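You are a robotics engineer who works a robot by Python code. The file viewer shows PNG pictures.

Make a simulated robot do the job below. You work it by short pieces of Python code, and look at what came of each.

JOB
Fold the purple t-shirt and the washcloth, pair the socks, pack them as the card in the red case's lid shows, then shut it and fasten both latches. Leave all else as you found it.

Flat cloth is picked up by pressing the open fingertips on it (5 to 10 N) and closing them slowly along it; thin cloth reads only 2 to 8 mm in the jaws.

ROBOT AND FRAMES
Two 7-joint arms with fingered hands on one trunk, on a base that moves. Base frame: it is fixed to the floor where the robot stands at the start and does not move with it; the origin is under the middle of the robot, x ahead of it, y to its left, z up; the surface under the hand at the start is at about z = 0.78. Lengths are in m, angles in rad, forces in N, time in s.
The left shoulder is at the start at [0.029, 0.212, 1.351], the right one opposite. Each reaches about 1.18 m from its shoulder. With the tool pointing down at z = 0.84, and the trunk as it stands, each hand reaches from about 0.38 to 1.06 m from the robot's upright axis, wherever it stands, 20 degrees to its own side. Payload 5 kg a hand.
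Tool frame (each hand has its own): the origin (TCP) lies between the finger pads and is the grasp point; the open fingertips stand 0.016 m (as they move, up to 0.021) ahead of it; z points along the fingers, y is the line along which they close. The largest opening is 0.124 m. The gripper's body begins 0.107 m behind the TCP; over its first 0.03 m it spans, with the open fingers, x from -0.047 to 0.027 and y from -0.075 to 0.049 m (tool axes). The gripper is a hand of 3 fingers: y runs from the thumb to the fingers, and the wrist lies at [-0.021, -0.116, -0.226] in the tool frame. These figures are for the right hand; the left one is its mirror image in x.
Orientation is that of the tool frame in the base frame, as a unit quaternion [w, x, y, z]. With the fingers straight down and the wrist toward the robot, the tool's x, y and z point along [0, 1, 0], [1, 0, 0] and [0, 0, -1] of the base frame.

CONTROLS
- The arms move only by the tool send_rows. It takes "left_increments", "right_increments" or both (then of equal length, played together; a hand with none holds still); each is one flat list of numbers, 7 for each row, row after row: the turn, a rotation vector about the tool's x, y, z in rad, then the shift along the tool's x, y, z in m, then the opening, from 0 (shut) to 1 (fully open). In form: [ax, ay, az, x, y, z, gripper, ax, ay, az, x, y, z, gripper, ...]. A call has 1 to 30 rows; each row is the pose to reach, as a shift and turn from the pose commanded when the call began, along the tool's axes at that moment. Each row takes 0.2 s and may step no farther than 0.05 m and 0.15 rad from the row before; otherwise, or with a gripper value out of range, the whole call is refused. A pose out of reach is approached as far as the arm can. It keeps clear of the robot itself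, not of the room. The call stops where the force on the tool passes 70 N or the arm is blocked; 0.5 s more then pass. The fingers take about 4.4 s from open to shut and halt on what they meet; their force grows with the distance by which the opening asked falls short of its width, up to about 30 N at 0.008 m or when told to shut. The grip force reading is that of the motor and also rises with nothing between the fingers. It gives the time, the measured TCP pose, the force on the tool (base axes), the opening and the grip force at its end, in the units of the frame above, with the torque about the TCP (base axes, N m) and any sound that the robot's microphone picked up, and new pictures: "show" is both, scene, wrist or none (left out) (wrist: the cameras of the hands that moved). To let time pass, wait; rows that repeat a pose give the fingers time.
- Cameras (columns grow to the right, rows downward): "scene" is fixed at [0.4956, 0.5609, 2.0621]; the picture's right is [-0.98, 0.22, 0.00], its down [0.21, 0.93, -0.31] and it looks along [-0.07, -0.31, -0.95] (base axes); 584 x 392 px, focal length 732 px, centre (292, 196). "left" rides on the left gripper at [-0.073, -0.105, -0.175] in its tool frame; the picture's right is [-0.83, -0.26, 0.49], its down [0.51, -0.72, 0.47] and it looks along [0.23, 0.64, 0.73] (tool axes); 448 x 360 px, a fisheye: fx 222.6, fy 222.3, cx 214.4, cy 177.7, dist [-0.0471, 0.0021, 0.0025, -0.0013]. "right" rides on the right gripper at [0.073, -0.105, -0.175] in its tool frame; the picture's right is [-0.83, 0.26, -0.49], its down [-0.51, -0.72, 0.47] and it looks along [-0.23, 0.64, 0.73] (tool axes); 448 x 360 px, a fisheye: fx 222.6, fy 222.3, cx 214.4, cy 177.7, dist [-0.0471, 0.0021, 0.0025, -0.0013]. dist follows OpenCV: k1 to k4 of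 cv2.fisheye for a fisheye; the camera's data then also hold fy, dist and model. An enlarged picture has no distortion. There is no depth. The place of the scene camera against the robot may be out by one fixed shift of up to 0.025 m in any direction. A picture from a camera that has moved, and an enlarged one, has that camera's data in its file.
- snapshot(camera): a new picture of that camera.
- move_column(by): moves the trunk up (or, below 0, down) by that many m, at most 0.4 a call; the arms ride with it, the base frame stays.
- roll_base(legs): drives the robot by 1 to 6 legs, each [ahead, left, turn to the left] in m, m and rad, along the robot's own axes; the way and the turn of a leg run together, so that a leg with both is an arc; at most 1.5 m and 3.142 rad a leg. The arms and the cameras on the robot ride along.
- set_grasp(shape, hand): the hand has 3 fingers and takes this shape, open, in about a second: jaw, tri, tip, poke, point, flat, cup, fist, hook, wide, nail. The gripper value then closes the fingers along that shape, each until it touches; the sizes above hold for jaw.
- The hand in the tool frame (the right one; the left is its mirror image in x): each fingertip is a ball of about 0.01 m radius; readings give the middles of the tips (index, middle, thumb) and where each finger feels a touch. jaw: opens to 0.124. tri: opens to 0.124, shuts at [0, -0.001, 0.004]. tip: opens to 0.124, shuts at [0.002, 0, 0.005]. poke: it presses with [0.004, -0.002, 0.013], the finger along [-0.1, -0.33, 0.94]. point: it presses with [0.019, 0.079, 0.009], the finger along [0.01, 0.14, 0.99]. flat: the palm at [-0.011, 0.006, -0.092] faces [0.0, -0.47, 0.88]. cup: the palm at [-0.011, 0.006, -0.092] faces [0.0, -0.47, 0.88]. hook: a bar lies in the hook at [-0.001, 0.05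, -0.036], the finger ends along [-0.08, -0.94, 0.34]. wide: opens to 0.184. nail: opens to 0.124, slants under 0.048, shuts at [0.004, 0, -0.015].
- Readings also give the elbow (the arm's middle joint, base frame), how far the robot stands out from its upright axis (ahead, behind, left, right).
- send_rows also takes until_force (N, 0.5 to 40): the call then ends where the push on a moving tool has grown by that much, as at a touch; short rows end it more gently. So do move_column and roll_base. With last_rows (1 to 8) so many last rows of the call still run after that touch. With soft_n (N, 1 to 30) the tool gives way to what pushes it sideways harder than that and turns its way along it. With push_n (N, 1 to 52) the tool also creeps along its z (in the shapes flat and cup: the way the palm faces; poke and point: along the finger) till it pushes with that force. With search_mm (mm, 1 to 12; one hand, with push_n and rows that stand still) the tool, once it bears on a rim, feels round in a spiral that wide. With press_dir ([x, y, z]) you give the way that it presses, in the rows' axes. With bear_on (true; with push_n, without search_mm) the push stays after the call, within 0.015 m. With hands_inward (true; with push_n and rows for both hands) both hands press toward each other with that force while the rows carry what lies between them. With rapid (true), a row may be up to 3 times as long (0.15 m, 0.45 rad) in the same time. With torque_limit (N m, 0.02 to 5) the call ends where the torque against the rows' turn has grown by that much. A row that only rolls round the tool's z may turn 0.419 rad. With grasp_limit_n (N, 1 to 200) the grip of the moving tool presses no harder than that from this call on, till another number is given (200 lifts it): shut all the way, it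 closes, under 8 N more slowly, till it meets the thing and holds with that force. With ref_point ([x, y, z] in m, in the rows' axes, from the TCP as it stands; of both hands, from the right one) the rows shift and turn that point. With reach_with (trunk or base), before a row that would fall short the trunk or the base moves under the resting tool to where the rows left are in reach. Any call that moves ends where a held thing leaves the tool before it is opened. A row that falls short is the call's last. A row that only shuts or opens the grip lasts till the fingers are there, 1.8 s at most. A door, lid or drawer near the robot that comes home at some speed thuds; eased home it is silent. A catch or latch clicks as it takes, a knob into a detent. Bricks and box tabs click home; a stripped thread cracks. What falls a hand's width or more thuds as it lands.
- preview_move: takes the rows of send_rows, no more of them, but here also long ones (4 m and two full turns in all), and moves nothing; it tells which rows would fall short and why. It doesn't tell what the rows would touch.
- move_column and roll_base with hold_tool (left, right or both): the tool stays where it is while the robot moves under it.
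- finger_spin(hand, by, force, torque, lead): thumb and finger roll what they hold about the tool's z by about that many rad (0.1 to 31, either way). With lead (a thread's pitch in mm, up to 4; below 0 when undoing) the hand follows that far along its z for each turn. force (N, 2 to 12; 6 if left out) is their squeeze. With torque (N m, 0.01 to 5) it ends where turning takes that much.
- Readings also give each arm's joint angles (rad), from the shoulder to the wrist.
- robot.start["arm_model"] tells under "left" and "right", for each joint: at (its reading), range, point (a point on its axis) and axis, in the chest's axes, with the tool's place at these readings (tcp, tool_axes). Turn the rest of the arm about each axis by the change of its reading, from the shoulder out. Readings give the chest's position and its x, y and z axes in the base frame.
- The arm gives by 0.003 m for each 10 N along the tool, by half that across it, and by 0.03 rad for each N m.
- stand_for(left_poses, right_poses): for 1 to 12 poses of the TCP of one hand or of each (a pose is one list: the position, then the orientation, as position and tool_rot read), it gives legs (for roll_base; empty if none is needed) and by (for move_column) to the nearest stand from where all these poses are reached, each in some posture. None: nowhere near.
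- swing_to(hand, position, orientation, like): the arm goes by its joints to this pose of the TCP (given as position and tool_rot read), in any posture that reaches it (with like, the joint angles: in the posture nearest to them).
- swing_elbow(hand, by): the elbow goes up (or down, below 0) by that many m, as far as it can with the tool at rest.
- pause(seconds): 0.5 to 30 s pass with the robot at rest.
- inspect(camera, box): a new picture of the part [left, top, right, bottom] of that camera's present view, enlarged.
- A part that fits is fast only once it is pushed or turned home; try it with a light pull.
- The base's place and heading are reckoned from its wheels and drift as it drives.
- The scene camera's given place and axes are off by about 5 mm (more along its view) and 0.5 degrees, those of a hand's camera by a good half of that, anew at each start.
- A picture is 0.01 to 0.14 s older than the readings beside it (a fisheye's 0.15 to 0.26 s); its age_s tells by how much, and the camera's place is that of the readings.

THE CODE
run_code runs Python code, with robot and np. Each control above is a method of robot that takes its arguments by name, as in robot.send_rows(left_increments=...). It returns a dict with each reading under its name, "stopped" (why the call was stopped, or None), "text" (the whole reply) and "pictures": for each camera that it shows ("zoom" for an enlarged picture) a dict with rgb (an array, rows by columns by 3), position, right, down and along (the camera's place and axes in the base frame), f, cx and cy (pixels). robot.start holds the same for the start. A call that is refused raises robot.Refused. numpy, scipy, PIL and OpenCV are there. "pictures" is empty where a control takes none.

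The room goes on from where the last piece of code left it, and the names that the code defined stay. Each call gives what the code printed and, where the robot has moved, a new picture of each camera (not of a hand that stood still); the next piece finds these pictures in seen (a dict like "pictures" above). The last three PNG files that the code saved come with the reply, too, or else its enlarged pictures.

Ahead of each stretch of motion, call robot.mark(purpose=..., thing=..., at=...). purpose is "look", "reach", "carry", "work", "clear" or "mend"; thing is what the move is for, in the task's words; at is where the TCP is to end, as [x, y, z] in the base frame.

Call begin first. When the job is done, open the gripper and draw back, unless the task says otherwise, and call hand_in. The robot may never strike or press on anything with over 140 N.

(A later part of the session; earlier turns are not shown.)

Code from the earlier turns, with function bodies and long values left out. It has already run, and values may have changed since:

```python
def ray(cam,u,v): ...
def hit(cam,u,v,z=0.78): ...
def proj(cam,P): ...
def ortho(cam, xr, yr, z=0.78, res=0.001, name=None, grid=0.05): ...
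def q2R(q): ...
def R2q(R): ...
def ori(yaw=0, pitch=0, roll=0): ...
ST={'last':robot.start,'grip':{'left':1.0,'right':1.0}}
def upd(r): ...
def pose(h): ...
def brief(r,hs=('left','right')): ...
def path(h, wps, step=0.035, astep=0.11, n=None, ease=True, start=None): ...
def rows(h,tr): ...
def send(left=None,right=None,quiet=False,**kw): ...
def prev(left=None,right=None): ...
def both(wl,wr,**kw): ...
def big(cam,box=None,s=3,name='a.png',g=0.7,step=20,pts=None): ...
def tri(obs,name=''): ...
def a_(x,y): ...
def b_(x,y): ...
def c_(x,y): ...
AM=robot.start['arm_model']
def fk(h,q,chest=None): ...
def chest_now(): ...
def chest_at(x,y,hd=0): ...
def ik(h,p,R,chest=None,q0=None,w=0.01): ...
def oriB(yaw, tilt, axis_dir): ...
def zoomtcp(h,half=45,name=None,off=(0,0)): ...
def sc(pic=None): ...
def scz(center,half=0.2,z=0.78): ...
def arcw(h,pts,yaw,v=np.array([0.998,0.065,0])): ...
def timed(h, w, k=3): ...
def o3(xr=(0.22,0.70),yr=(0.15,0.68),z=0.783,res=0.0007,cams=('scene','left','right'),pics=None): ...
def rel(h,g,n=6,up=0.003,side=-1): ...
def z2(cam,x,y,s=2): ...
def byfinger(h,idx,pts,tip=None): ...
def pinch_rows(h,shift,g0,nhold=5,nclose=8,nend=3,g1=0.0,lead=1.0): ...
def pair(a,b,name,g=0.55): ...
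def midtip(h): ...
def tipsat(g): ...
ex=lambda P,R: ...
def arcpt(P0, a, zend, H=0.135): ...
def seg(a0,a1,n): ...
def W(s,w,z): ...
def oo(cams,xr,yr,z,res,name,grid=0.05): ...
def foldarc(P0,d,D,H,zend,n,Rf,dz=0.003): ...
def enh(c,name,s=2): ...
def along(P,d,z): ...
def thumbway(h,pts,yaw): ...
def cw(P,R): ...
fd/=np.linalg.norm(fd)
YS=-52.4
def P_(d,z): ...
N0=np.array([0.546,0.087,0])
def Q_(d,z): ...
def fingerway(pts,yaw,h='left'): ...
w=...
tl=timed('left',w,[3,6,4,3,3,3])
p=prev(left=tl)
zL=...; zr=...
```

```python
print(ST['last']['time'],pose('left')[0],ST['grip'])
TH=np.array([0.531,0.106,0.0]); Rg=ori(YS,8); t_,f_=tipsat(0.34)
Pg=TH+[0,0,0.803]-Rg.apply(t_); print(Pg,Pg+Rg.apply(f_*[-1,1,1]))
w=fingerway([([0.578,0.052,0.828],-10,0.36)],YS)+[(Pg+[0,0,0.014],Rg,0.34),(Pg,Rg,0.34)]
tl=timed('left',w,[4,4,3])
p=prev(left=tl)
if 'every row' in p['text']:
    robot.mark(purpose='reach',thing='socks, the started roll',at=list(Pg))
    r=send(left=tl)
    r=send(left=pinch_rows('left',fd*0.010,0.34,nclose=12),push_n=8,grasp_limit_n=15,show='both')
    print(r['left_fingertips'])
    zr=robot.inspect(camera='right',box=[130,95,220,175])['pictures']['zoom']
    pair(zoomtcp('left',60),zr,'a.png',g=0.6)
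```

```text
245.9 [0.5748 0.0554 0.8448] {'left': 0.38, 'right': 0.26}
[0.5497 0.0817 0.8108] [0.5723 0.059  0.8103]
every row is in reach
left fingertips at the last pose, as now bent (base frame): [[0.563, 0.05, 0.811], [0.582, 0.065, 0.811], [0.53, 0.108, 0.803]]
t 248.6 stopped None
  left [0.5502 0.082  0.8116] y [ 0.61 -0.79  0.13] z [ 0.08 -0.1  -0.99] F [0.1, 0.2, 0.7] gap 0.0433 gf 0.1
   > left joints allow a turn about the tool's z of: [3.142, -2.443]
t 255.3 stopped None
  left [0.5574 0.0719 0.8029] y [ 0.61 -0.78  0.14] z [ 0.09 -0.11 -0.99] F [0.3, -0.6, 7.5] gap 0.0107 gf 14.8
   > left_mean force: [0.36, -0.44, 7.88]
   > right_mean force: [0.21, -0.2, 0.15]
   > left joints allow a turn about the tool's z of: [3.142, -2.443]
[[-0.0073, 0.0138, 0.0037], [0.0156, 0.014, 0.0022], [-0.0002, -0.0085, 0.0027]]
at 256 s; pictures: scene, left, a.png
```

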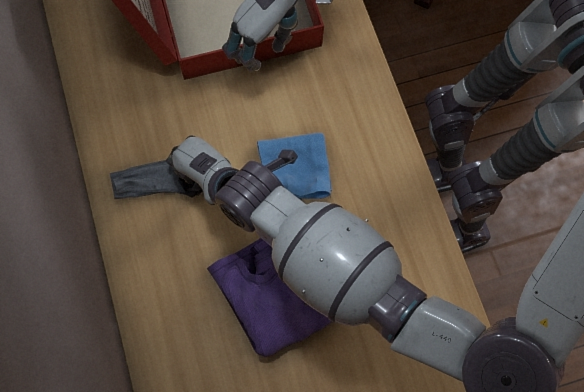

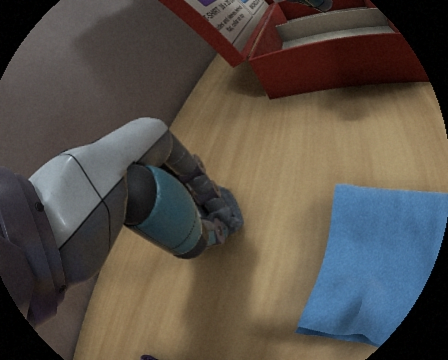

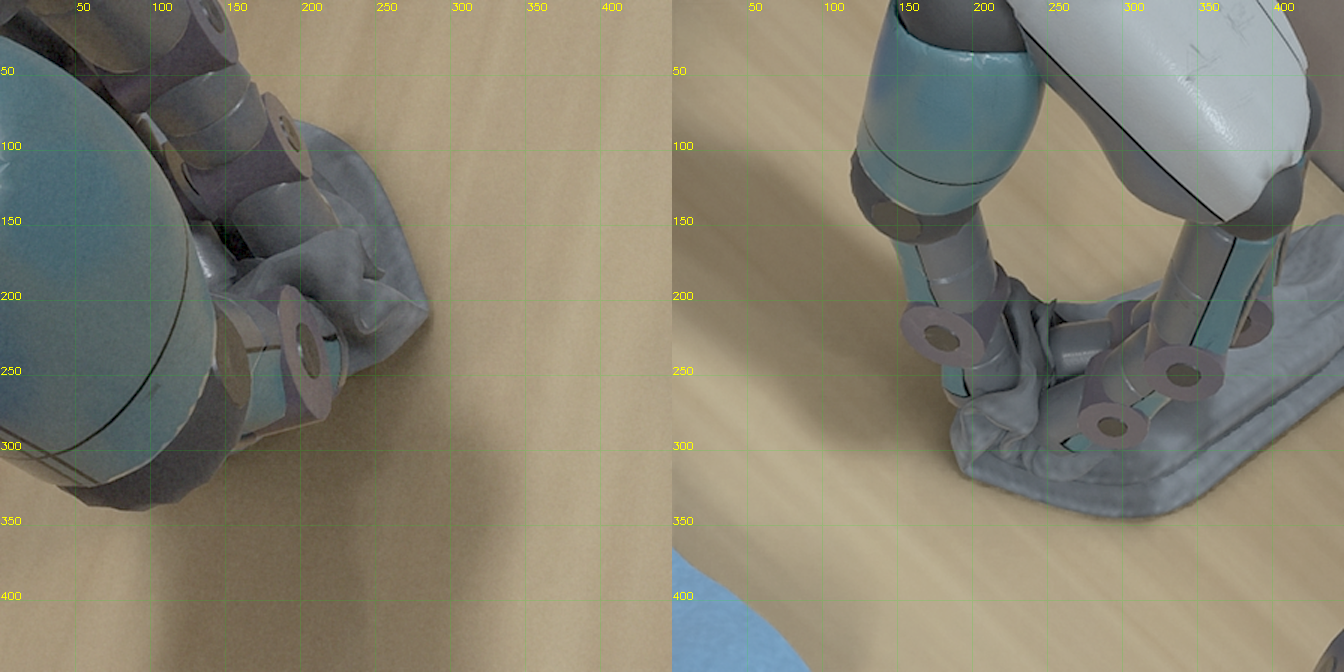

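```python
tl=timed('left',[([0.560,0.070,0.826],ori(-48,-2),0),([0.575,0.062,0.846],ori(-38,-14),0),([0.598,0.054,0.850],ori(-26,-26),0)],[3,3,3])
p=prev(left=tl+[ex([0.635,0.048,0.828],ori(-6,-45))])
if 'every row' in p['text']:
    robot.mark(purpose='work',thing='socks, roll over the heel',at=[0.635,0.048,0.828])
    r=send(left=tl,show='both')
    zr=robot.inspect(camera='right',box=[145,90,235,170])['pictures']['zoom']
    pair(zoomtcp('left',60),zr,'a.png',g=0.6)
```

```text
every row is in reach
left fingertips at the last pose, as now bent (base frame): [[0.641, 0.04, 0.81], [0.644, 0.064, 0.811], [0.627, 0.05, 0.828]]
t 258.6 stopped None
  left [0.598  0.0551 0.8446] y [ 0.8  -0.39 -0.44] z [-0.4   0.19 -0.9 ] F [0.5, 0.1, -0.6] gap 0.01 gf 15.5
   > left joints allow a turn about the tool's z of: [1.92, -2.443]
at 259 s; pictures: scene, left, a.png
```

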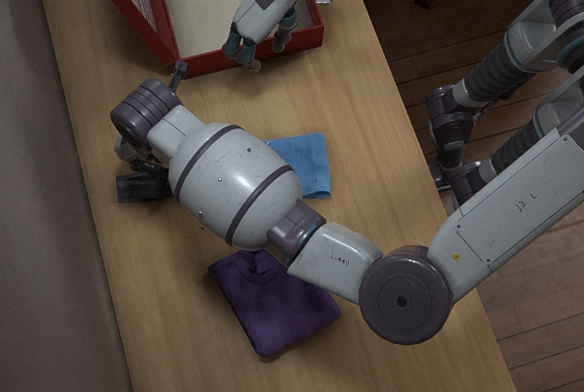

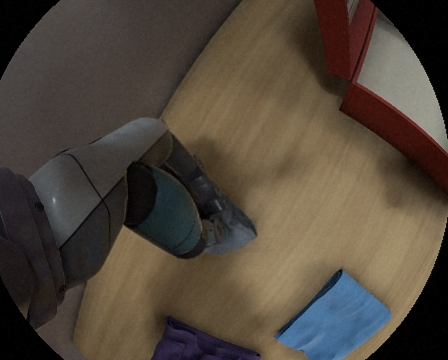

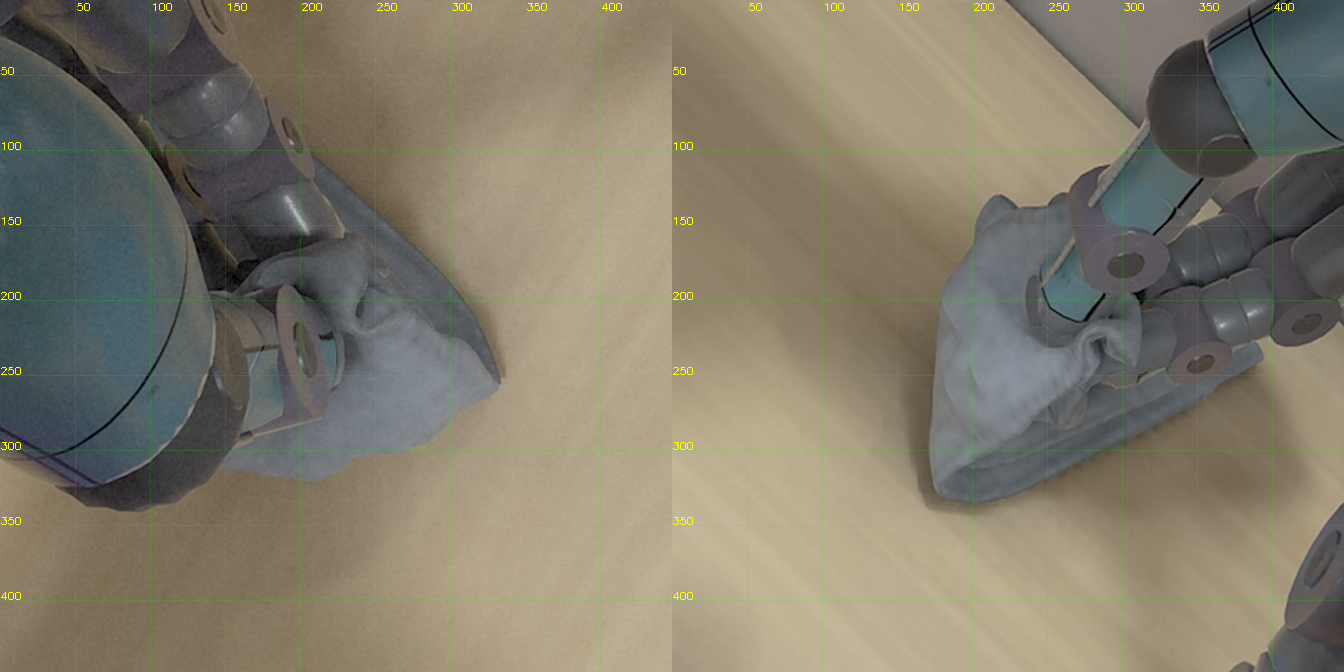

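```python
tl=timed('left',[([0.618,0.053,0.840],ori(-15,-36),0),([0.630,0.053,0.828],ori(-6,-45),0)],[3,4])
p=prev(left=tl)
if 'every row' in p['text']:
    r=send(left=tl,show='both')
    zr=robot.inspect(camera='right',box=[150,95,240,175])['pictures']['zoom']; zL=zoomtcp('left',60)
    pair(zL,zr,'a.png',g=0.6)
    oo([zL,zr],(0.53,0.75),(-0.02,0.14),0.79,0.0003,'b.png',grid=0.02)
```

```text
every row is in reach
left fingertips at the last pose, as now bent (base frame): [[0.636, 0.044, 0.816], [0.639, 0.068, 0.816], [0.622, 0.054, 0.834]]
t 261.0 stopped None
  left [0.6299 0.0534 0.8284] y [ 0.7  -0.08 -0.71] z [-0.7   0.08 -0.71] F [0.3, -0.1, -0.5] gap 0.0081 gf 15.1
   > left joints allow a turn about the tool's z of: [1.222, -1.222]
at 261 s; pictures: scene, left, a.png, b.png
```

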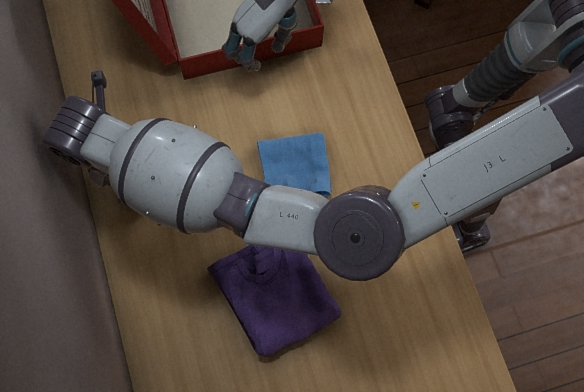

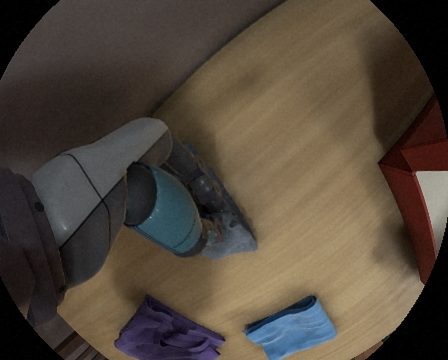

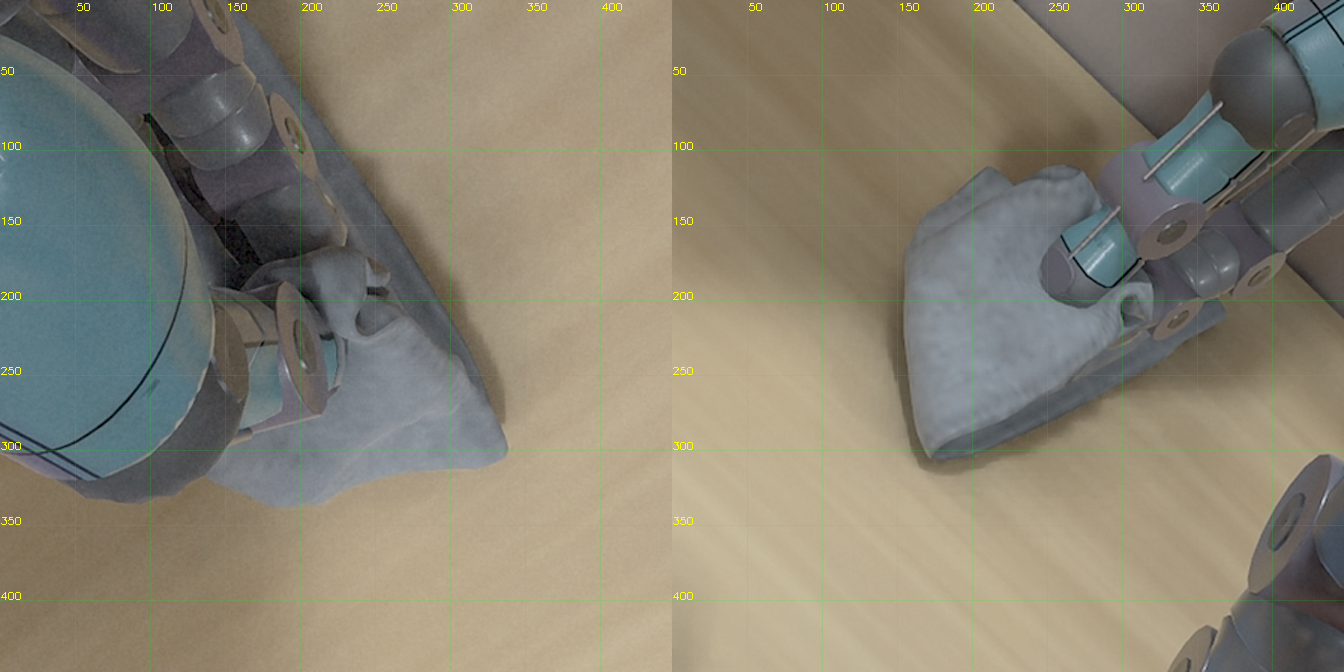

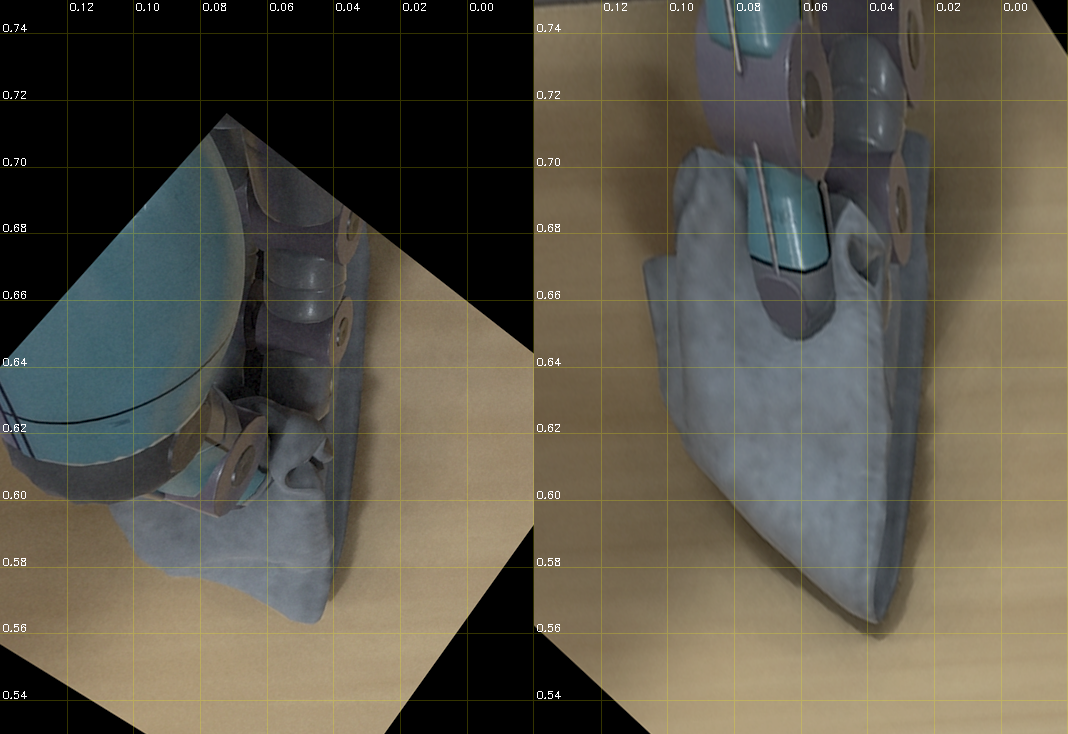

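```python
p,R=pose('left'); y=R.as_matrix()[:,1]
tl=timed('left',[(p-y*0.008+[0,0,-0.003],R,0.2),(p-y*0.008+[0.022,0,0.008],ori(-6,-42),0.22),([0.64,0.056,0.875],ori(-8,-20),0.3),([0.595,0.064,0.865],ori(-15,8),0.40)],[4,3,4,5])
pv=prev(left=tl)
if 'every row' in pv['text']:
    robot.mark(purpose='clear',thing='socks, after the second turn',at=[0.595,0.064,0.865])
    r=send(left=tl,show='both')
    zr=robot.inspect(camera='right',box=[155,95,235,170])['pictures']['zoom']; zL=robot.inspect(camera='left',box=[190,165,290,265])['pictures']['zoom']
    pair(zL,zr,'a.png',g=0.6)
    oo([zL,zr],(0.53,0.75),(-0.02,0.14),0.795,0.0003,'b.png',grid=0.02)
```

```text
every row is in reach
left fingertips at the last pose, as now bent (base frame): [[0.606, 0.051, 0.863], [0.612, 0.074, 0.863], [0.587, 0.066, 0.862]]
t 264.8 stopped None
  left [0.5949 0.0636 0.8649] y [ 0.96 -0.25  0.15] z [ 0.14 -0.03 -0.99] F [0.1, 0.2, 0.0] gap 0.0477 gf 0.1
   > left joints allow a turn about the tool's z of: [3.84, -1.396]
at 265 s; pictures: scene, left, a.png, b.png
```

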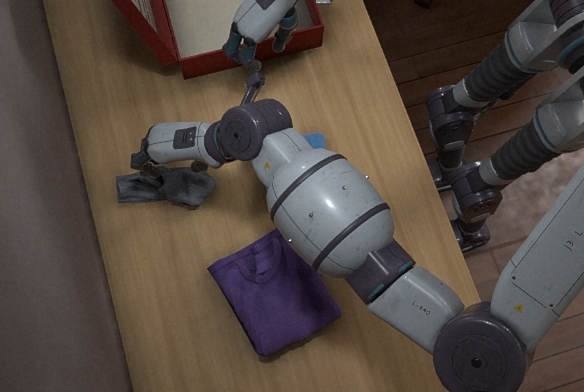

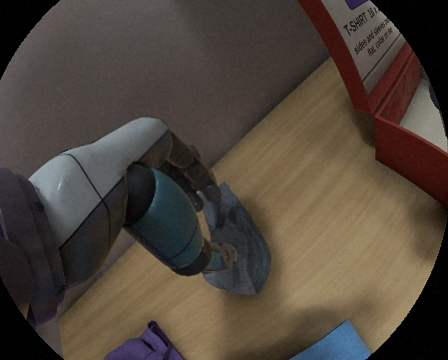

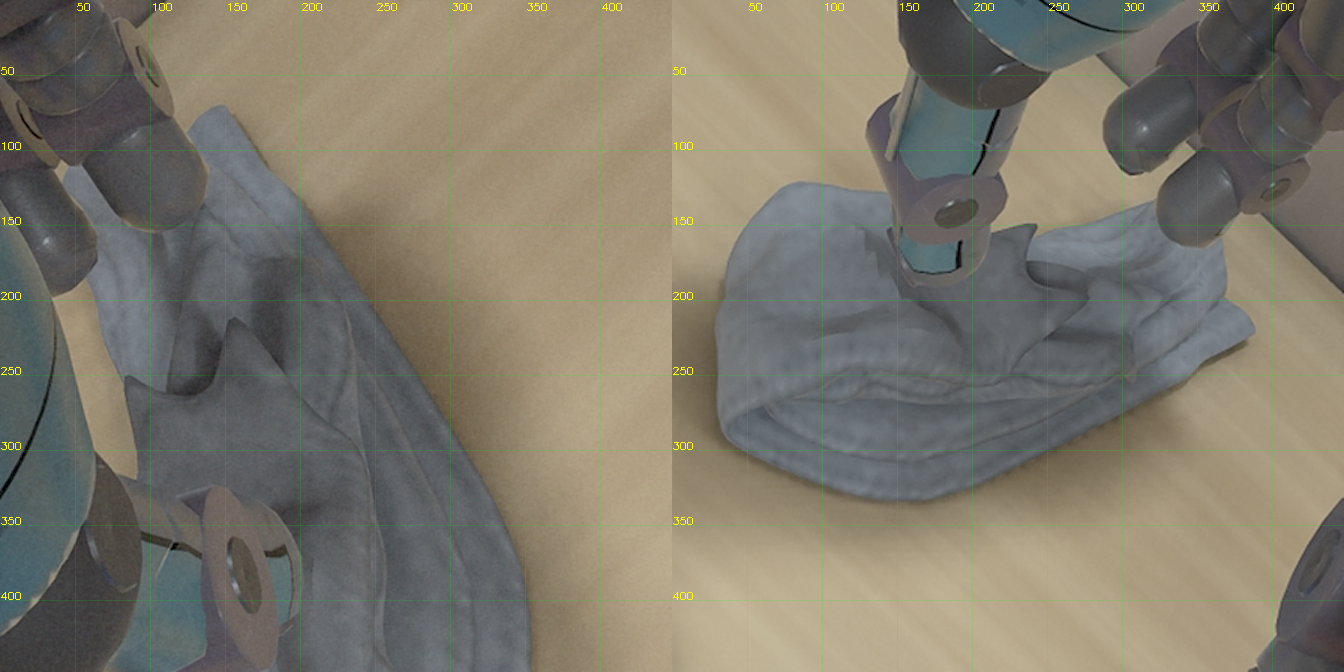

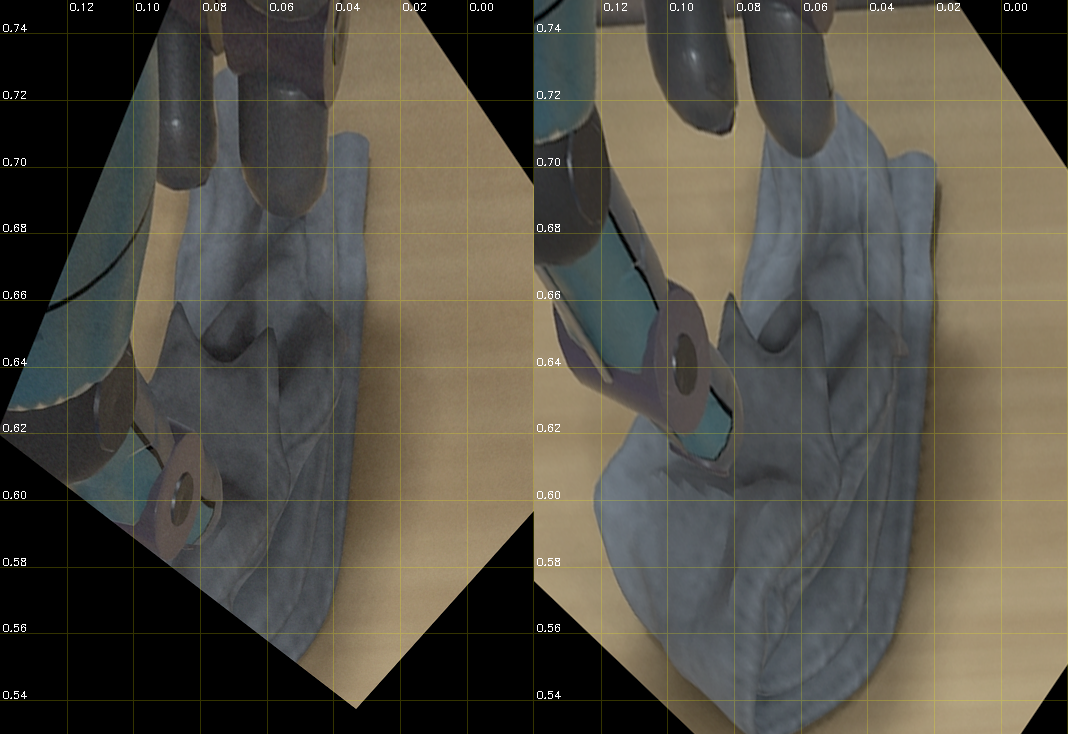

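```python
zs=scz((0.63,0.07),0.08); ortho(zs,(0.50,0.75),(-0.02,0.16),z=0.797,res=0.0003,name='a.png',grid=0.02); big(zs,s=1.5,name='b.png',g=0.6,step=50)
s=1.5
tri([z2(zL,232,318,s),z2(zr,1090-672,292,s)],'outer spike right')
tri([z2(zL,127,377,s),z2(zr,1033-672,224,s)],'outer spike left')
tri([z2(zL,190,395,s),z2(zr,1028-672,268,s)],'outer notch')
tri([z2(zL,230,108,s),z2(zr,1254-672,333,s)],'cuff right')
tri([z2(zL,360,440,s),z2(zr,1015-672,368,s)],'outer toe side')
```

```text
outer spike right [0.6469 0.0556 0.8028] [2.5 2.5]
outer spike left [0.6627 0.085  0.7926] [2.5 2.5]
outer notch [0.6447 0.0737 0.7949] [2.8 2.8]
cuff right [0.7471 0.0284 0.7593] [1.6 1.6]
outer toe side [0.6005 0.048  0.8059] [2.8 2.8]
at 265 s; pictures: a.png, b.png
```

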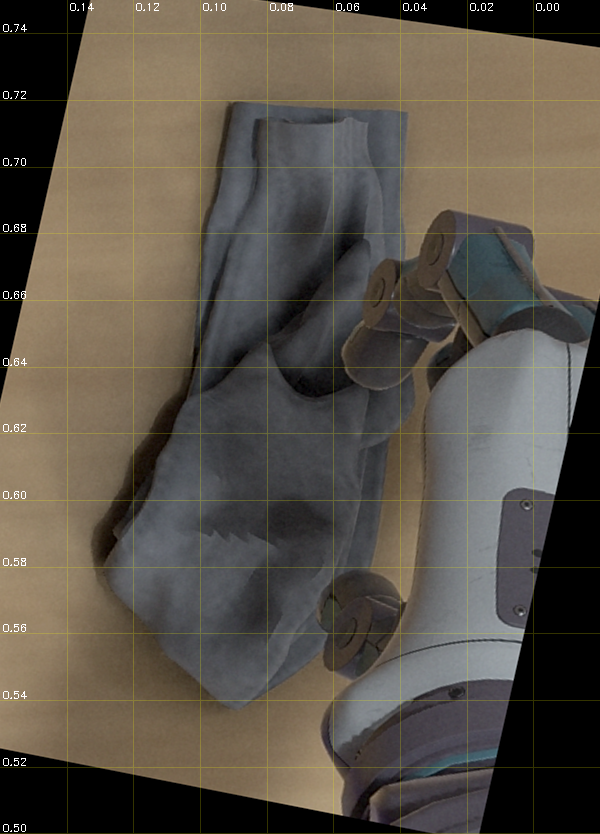

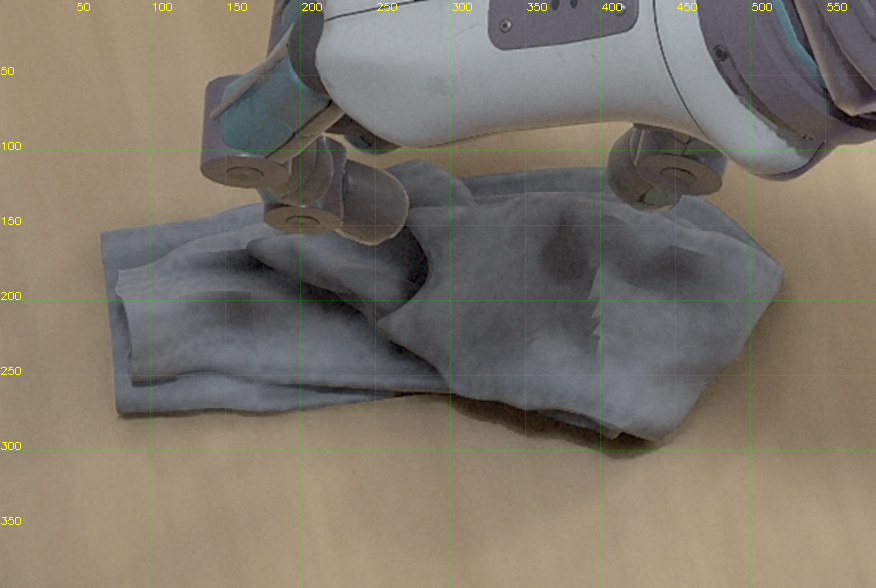

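```python
print(pose('left'),pose('right'),ST['grip'])
```

```text
(array([0.5949, 0.0636, 0.8649]), Rotation.from_matrix(array([[ 0.2541,  0.9566,  0.1424],
                            [ 0.9672, -0.2522, -0.0312],
                            [ 0.0061,  0.1457, -0.9893]]))) (array([ 0.4008, -0.0806,  0.9299]), Rotation.from_matrix(array([[-0.3412,  0.94  ,  0.0051],
                            [ 0.94  ,  0.3412,  0.0038],
                            [ 0.0018,  0.0061, -1.    ]]))) {'left': 0.4, 'right': 0.26}
at 265 s; pictures: none, as the robot has not moved
```

```python
L=robot.snapshot(camera='left')['pictures']['left'];Rr=robot.snapshot(camera='right')['pictures']['right'];S=robot.snapshot(camera='scene')['pictures']['scene']
pair(L,Rr,'a.png')
big(S,s=2,name='b.png',step=0)
z=robot.inspect(camera='right',box=[140,85,250,185])['pictures']['zoom']; big(z,s=2,name='c.png',step=0,g=0.55)
```

```text
at 265 s; pictures: a.png, b.png, c.png
```

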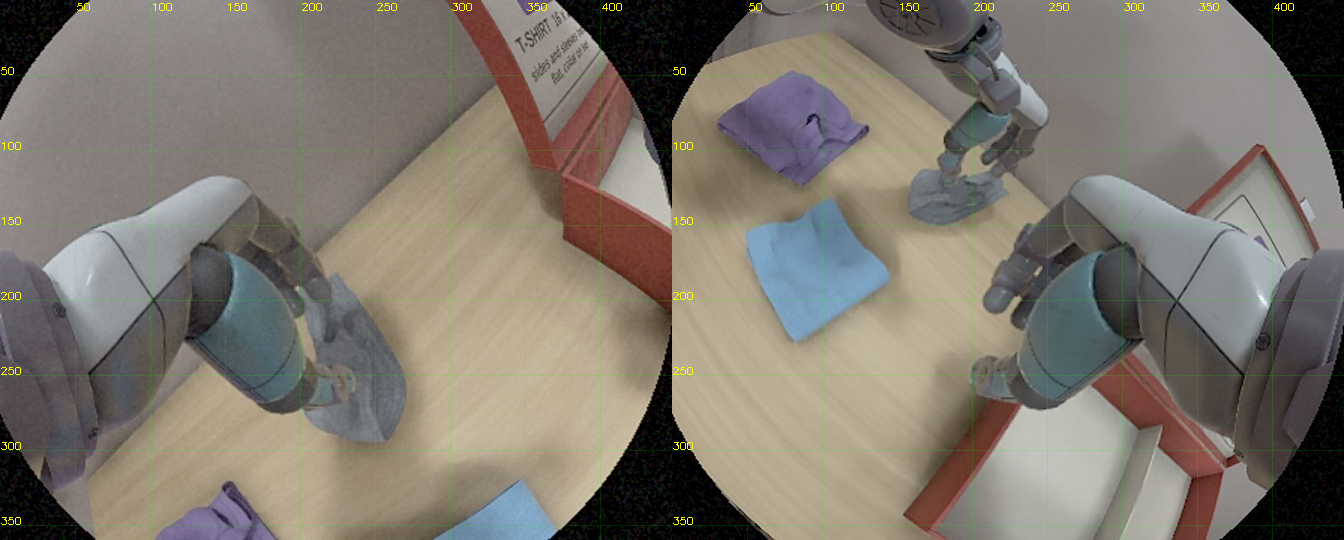

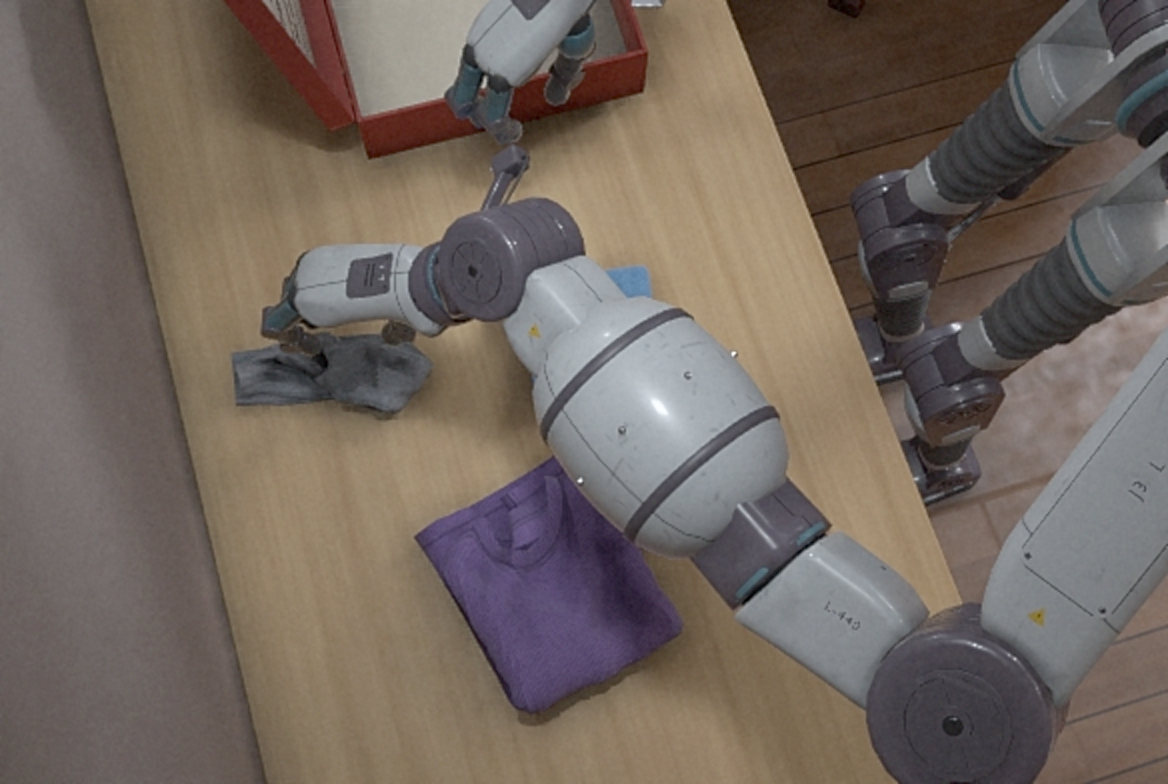

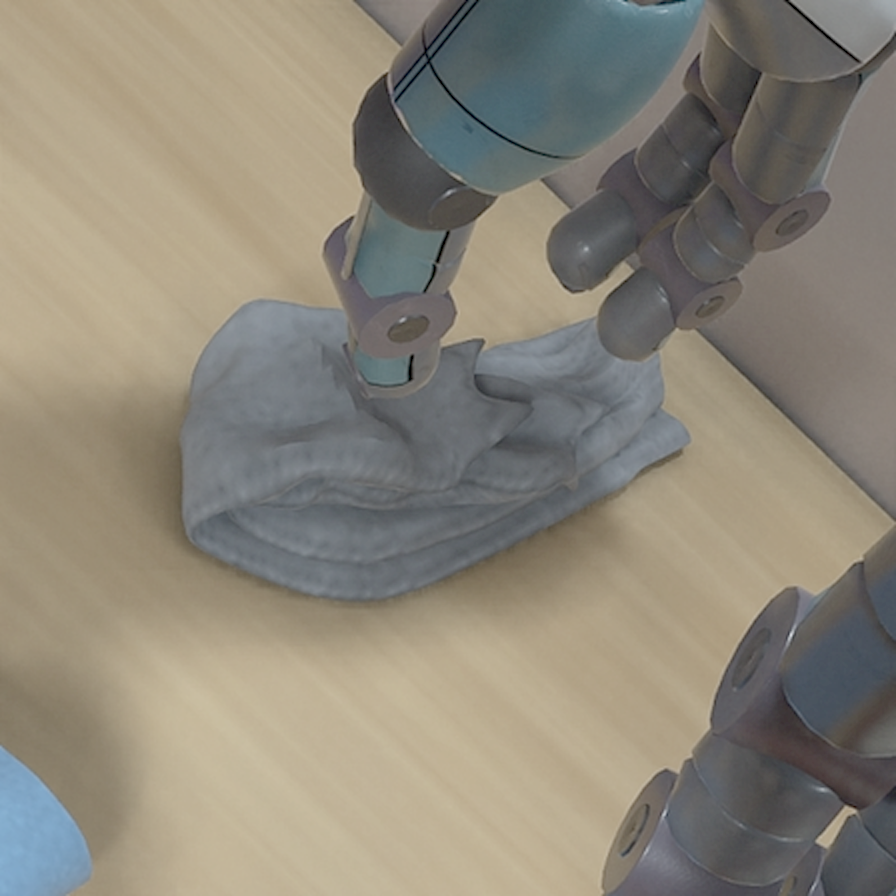

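```python
zs=scz((0.62,0.07),0.12)
zl=robot.inspect(camera='left',box=[185,175,305,300])['pictures']['zoom']
oo([zs,zl],(0.50,0.75),(-0.01,0.17),0.805,0.0004,'a.png',grid=0.02)
big(zl,s=2,name='b.png',step=0,g=0.5)
print(ST['last']['left_fingertips'], ST['last']['left_joint angles'])
print(np.array(AM['left']['range']))
```

```text
[[-0.0093, 0.0337, 0.0046], [0.0165, 0.0337, 0.0047], [0.0004, -0.035, 0.0039]] [1.08, 0.675, -1.267, 1.876, 0.33, -1.082, 1.031]
[[-1.1519  2.9671]
 [-0.4014  2.5656]
 [-2.5656  2.5656]
 [ 0.0349  2.5133]
 [-2.8623  2.8623]
 [-2.0071  2.0071]
 [-3.002   3.002 ]]
at 265 s; pictures: a.png, b.png
```

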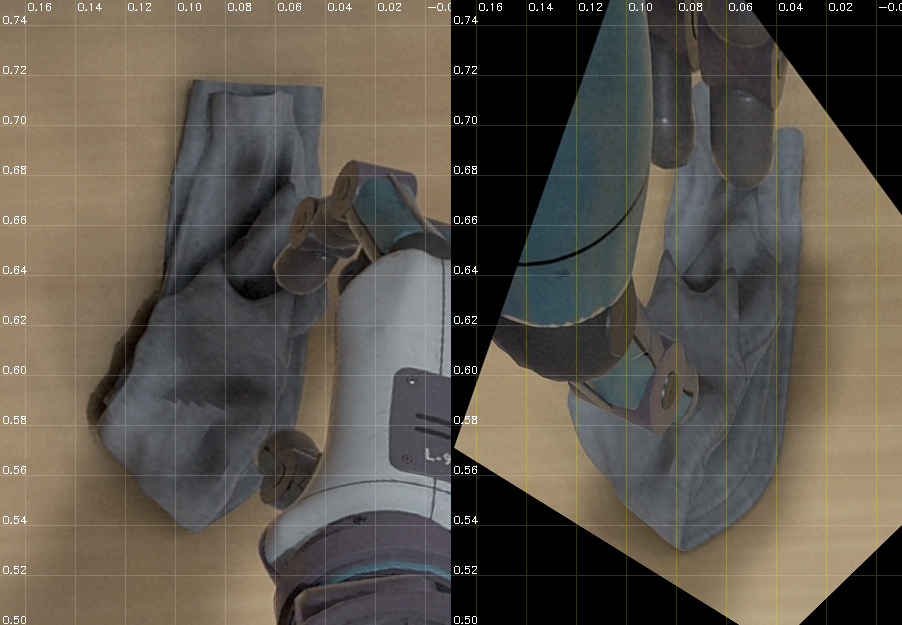

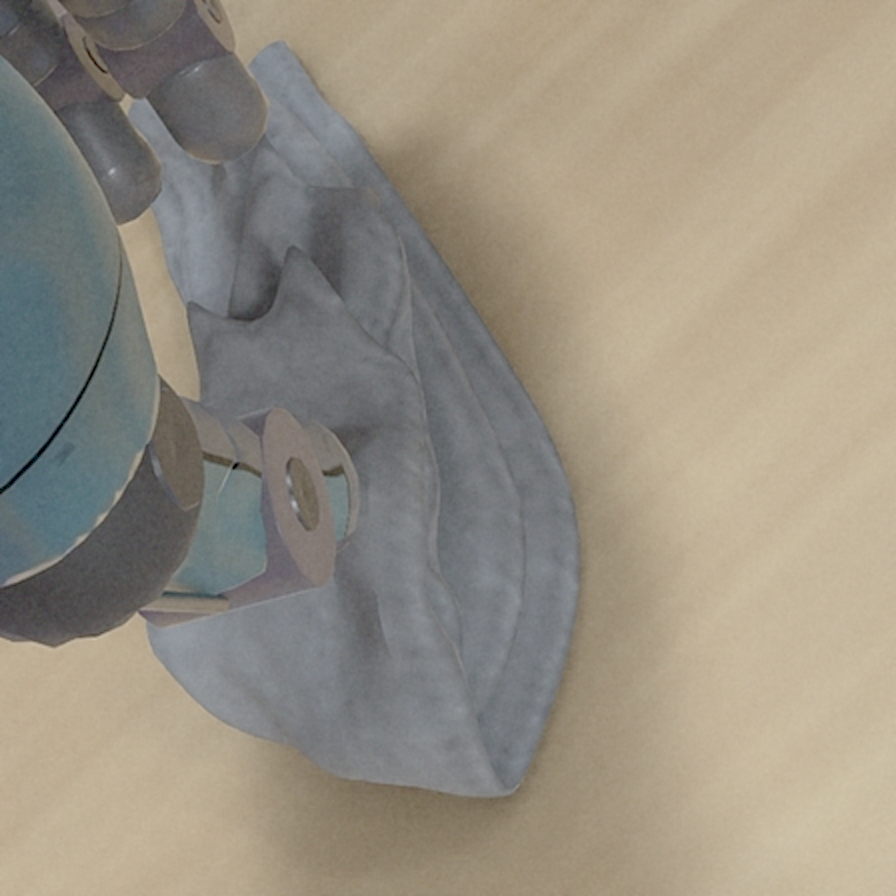

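```python
YW=-25
F=np.array([0.624,0.067,0.803])
robot.mark(purpose='reach',thing='socks',at=[0.582,0.088,0.81])
w=fingerway([(F+[0,0,0.035],-2,0.60),(F+[0,0,0.018],-4,0.60)],YW)
tr=path('left',w,n=6)
p=prev(left=tr)
send(left=tr)
w=fingerway([(F+[0,0,-0.003],-4,0.60)],YW)
r=send(left=path('left',w,n=6,ease=False),until_force=2.5)
def tips(h='left'):
    p,R=pose(h); return np.array([p+R.apply(t) for t in ST['last'][h+'_fingertips']])
print(tips())
def side(name='a.png',box=(140,85,250,185)):
    z=robot.inspect(camera='right',box=list(box))['pictures']['zoom']; big(z,s=2,name=name,step=0,g=0.55); return z
side()
zl=robot.inspect(camera='left',box=[150,150,310,310])['pictures']['zoom'];big(zl,s=2,name='b.png',step=0,g=0.5)
```

```text
every row is in reach
left fingertips at the last pose, as now bent (base frame): [[0.606, 0.06, 0.822], [0.617, 0.083, 0.822], [0.548, 0.098, 0.828]]
t 267.3 stopped None
  left [0.5804 0.0829 0.8304] y [ 0.9  -0.42 -0.08] z [-0.07  0.03 -1.  ] F [0.2, 0.1, -0.1] gap 0.0725 gf 0.0
   > left joints allow a turn about the tool's z of: [3.491, -2.443]
t 269.3 stopped stopped in row 6 (left hand): the force on the tool changed by as much as was asked; the commanded pose now lies on the row's line, as far along as the tool got
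  left [0.5797 0.0824 0.8103] y [ 0.9  -0.42 -0.07] z [-0.06  0.03 -1.  ] F [0.2, -0.3, 1.2] gap 0.0733 gf 0.1
   > left joints allow a turn about the tool's z of: [3.491, -2.443]
   > stopped in row 6 (left hand): the force on the tool changed by as much as was asked; the commanded pose now lies on the row's line, as far along as the tool got
[[0.6182 0.0552 0.8017]
 [0.6284 0.0766 0.8042]
 [0.5358 0.103  0.8096]]
at 269 s; pictures: scene, left, a.png, b.png
```

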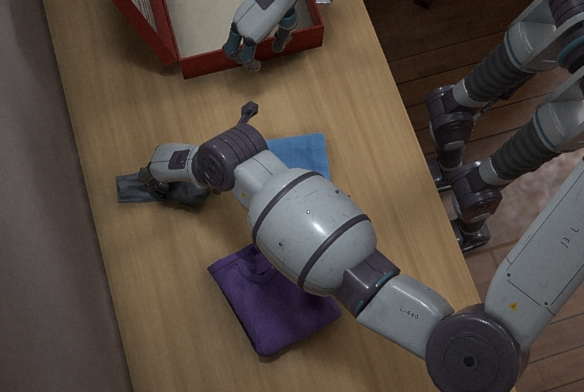

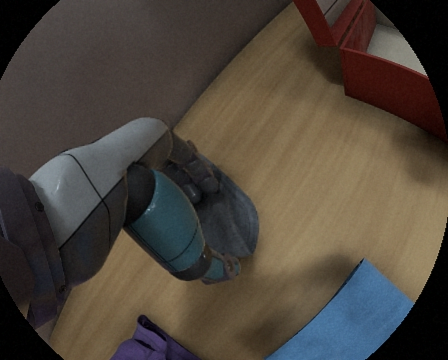

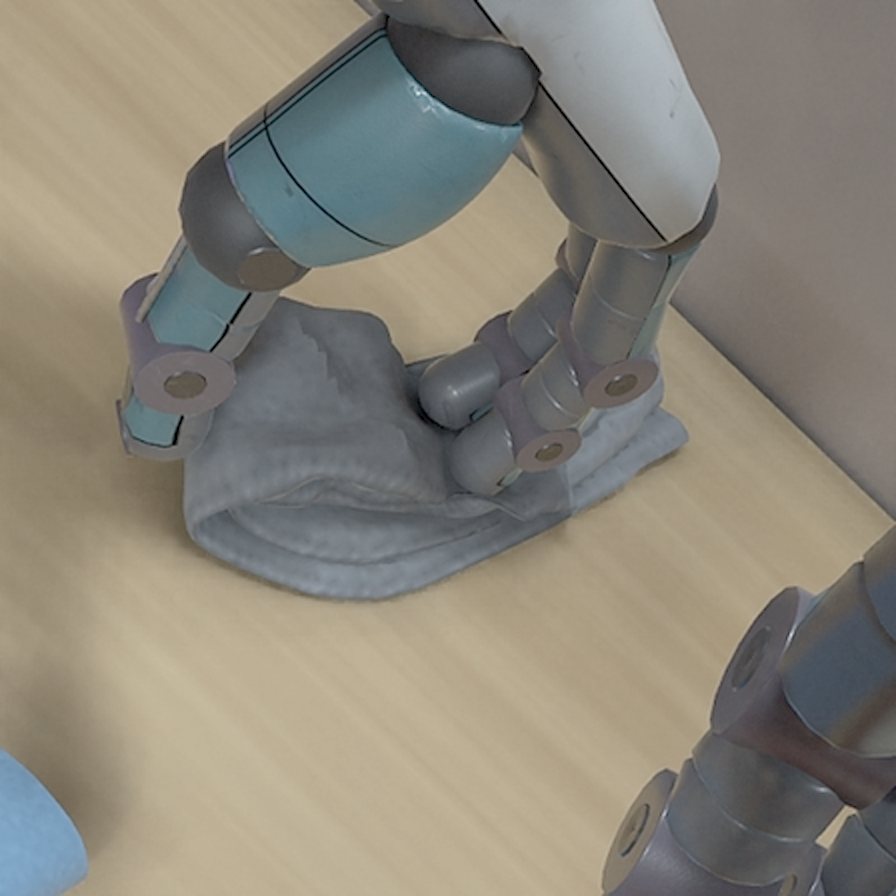

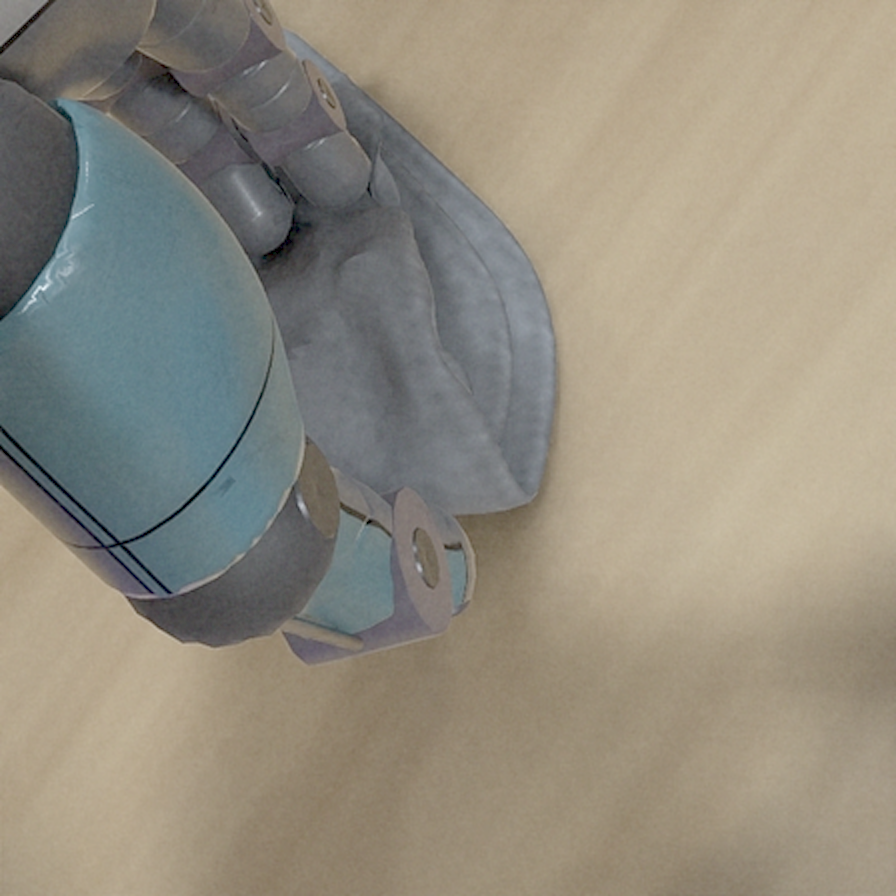

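```python
F=tips()[:2].mean(0); print(F)
F2=F+[0,0,-0.001]
robot.mark(purpose='work',thing='socks',at=[0.597,0.078,0.81])
w=fingerway([(F2,-5,0.47),(F2,-9,0.32)],YW)
r=send(left=timed('left',w,k=[4,5]))
print(tips())
zr=side()
zl=robot.inspect(camera='left',box=[150,150,310,310])['pictures']['zoom'];big(zl,s=2,name='b.png',step=0,g=0.5)
```

```text
[0.6233 0.0659 0.8029]
t 271.7 stopped None
  left [0.5946 0.0756 0.811 ] y [ 0.9  -0.42 -0.15] z [-0.14  0.07 -0.99] F [0.3, 0.1, 0.0] gap 0.03 gf 2.8
   > left joints allow a turn about the tool's z of: [3.316, -2.443]
[[0.6094 0.0599 0.8039]
 [0.623  0.0798 0.804 ]
 [0.576  0.0833 0.8114]]
at 272 s; pictures: scene, left, a.png, b.png
```

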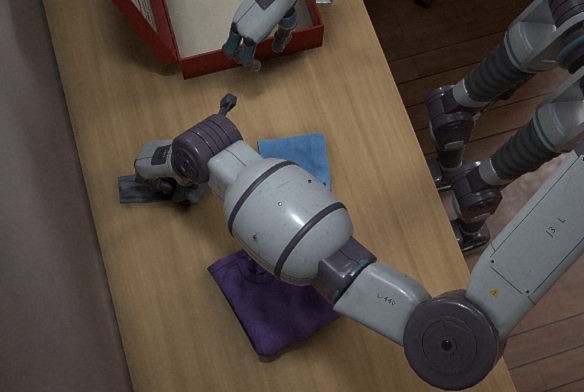

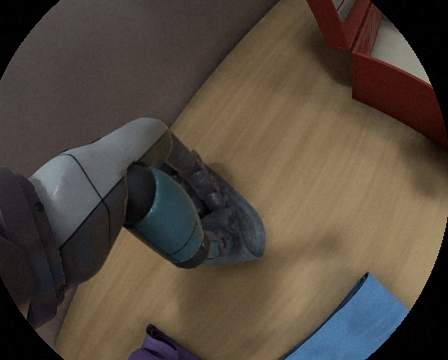

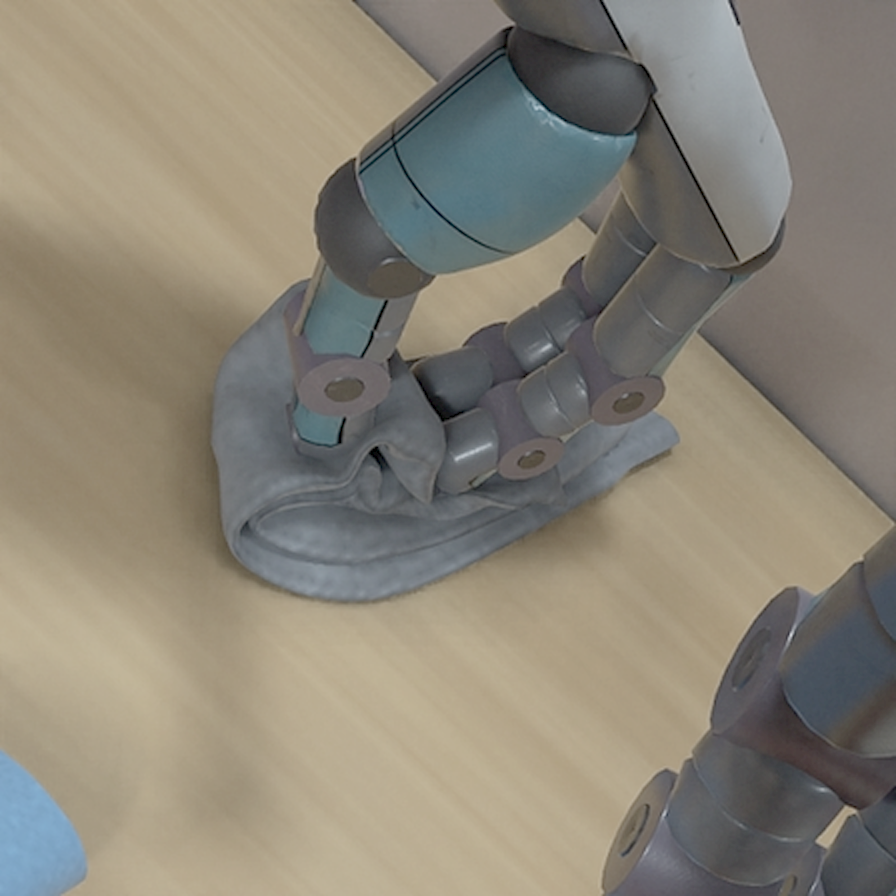

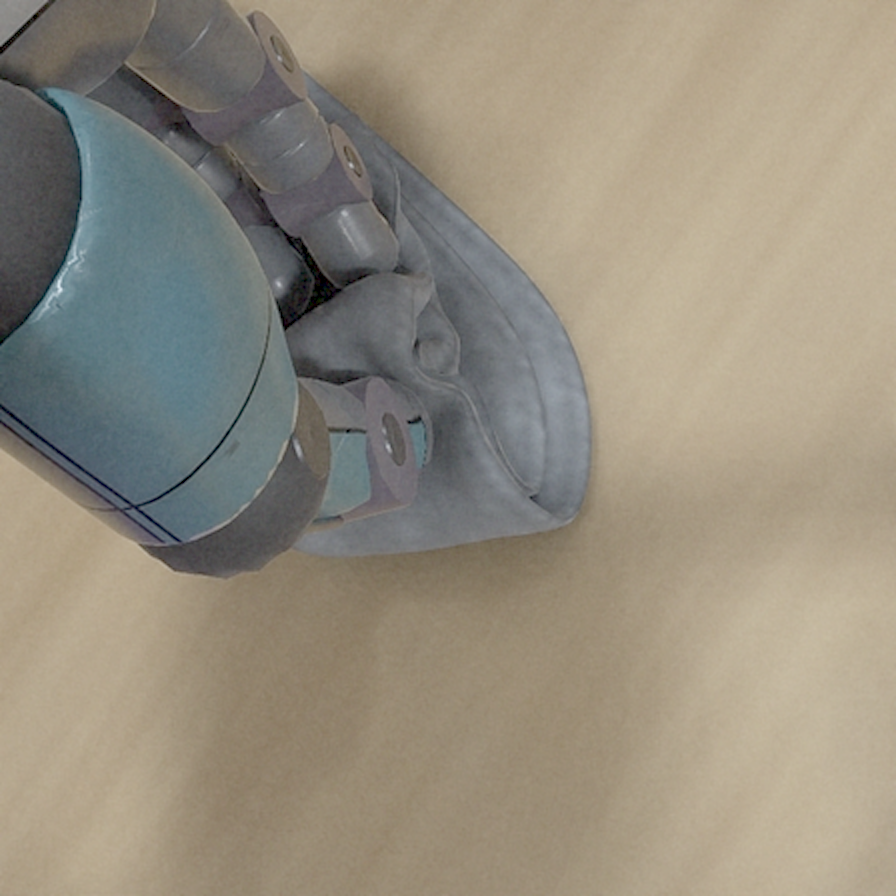

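```python
d=np.array([np.cos(np.radians(YW)),np.sin(np.radians(YW)),0])
p,R=pose('left')
tr=[(p+d*0.009*min(1,i/6)+[0,0,-0.001*min(1,i/3)],R,0.26*max(0,1-i/7)) for i in range(1,11)]
r=send(left=tr,grasp_limit_n=15)
print(tips())
zr=side()
zl=robot.inspect(camera='left',box=[150,150,310,310])['pictures']['zoom'];big(zl,s=2,name='b.png',step=0,g=0.5)
```

```text
t 274.7 stopped None
  left [0.6031 0.0719 0.8105] y [ 0.9  -0.42 -0.15] z [-0.14  0.07 -0.99] F [-0.3, 0.2, 0.4] gap 0.0078 gf 15.2
   > left_mean force: [-0.19, 0.2, 0.31]
   > right_mean force: [0.2, 0.04, -0.15]
   > left joints allow a turn about the tool's z of: [3.142, -2.618]
[[0.6105 0.0585 0.803 ]
 [0.6187 0.0815 0.8059]
 [0.5959 0.0744 0.8094]]
at 275 s; pictures: scene, left, a.png, b.png
```

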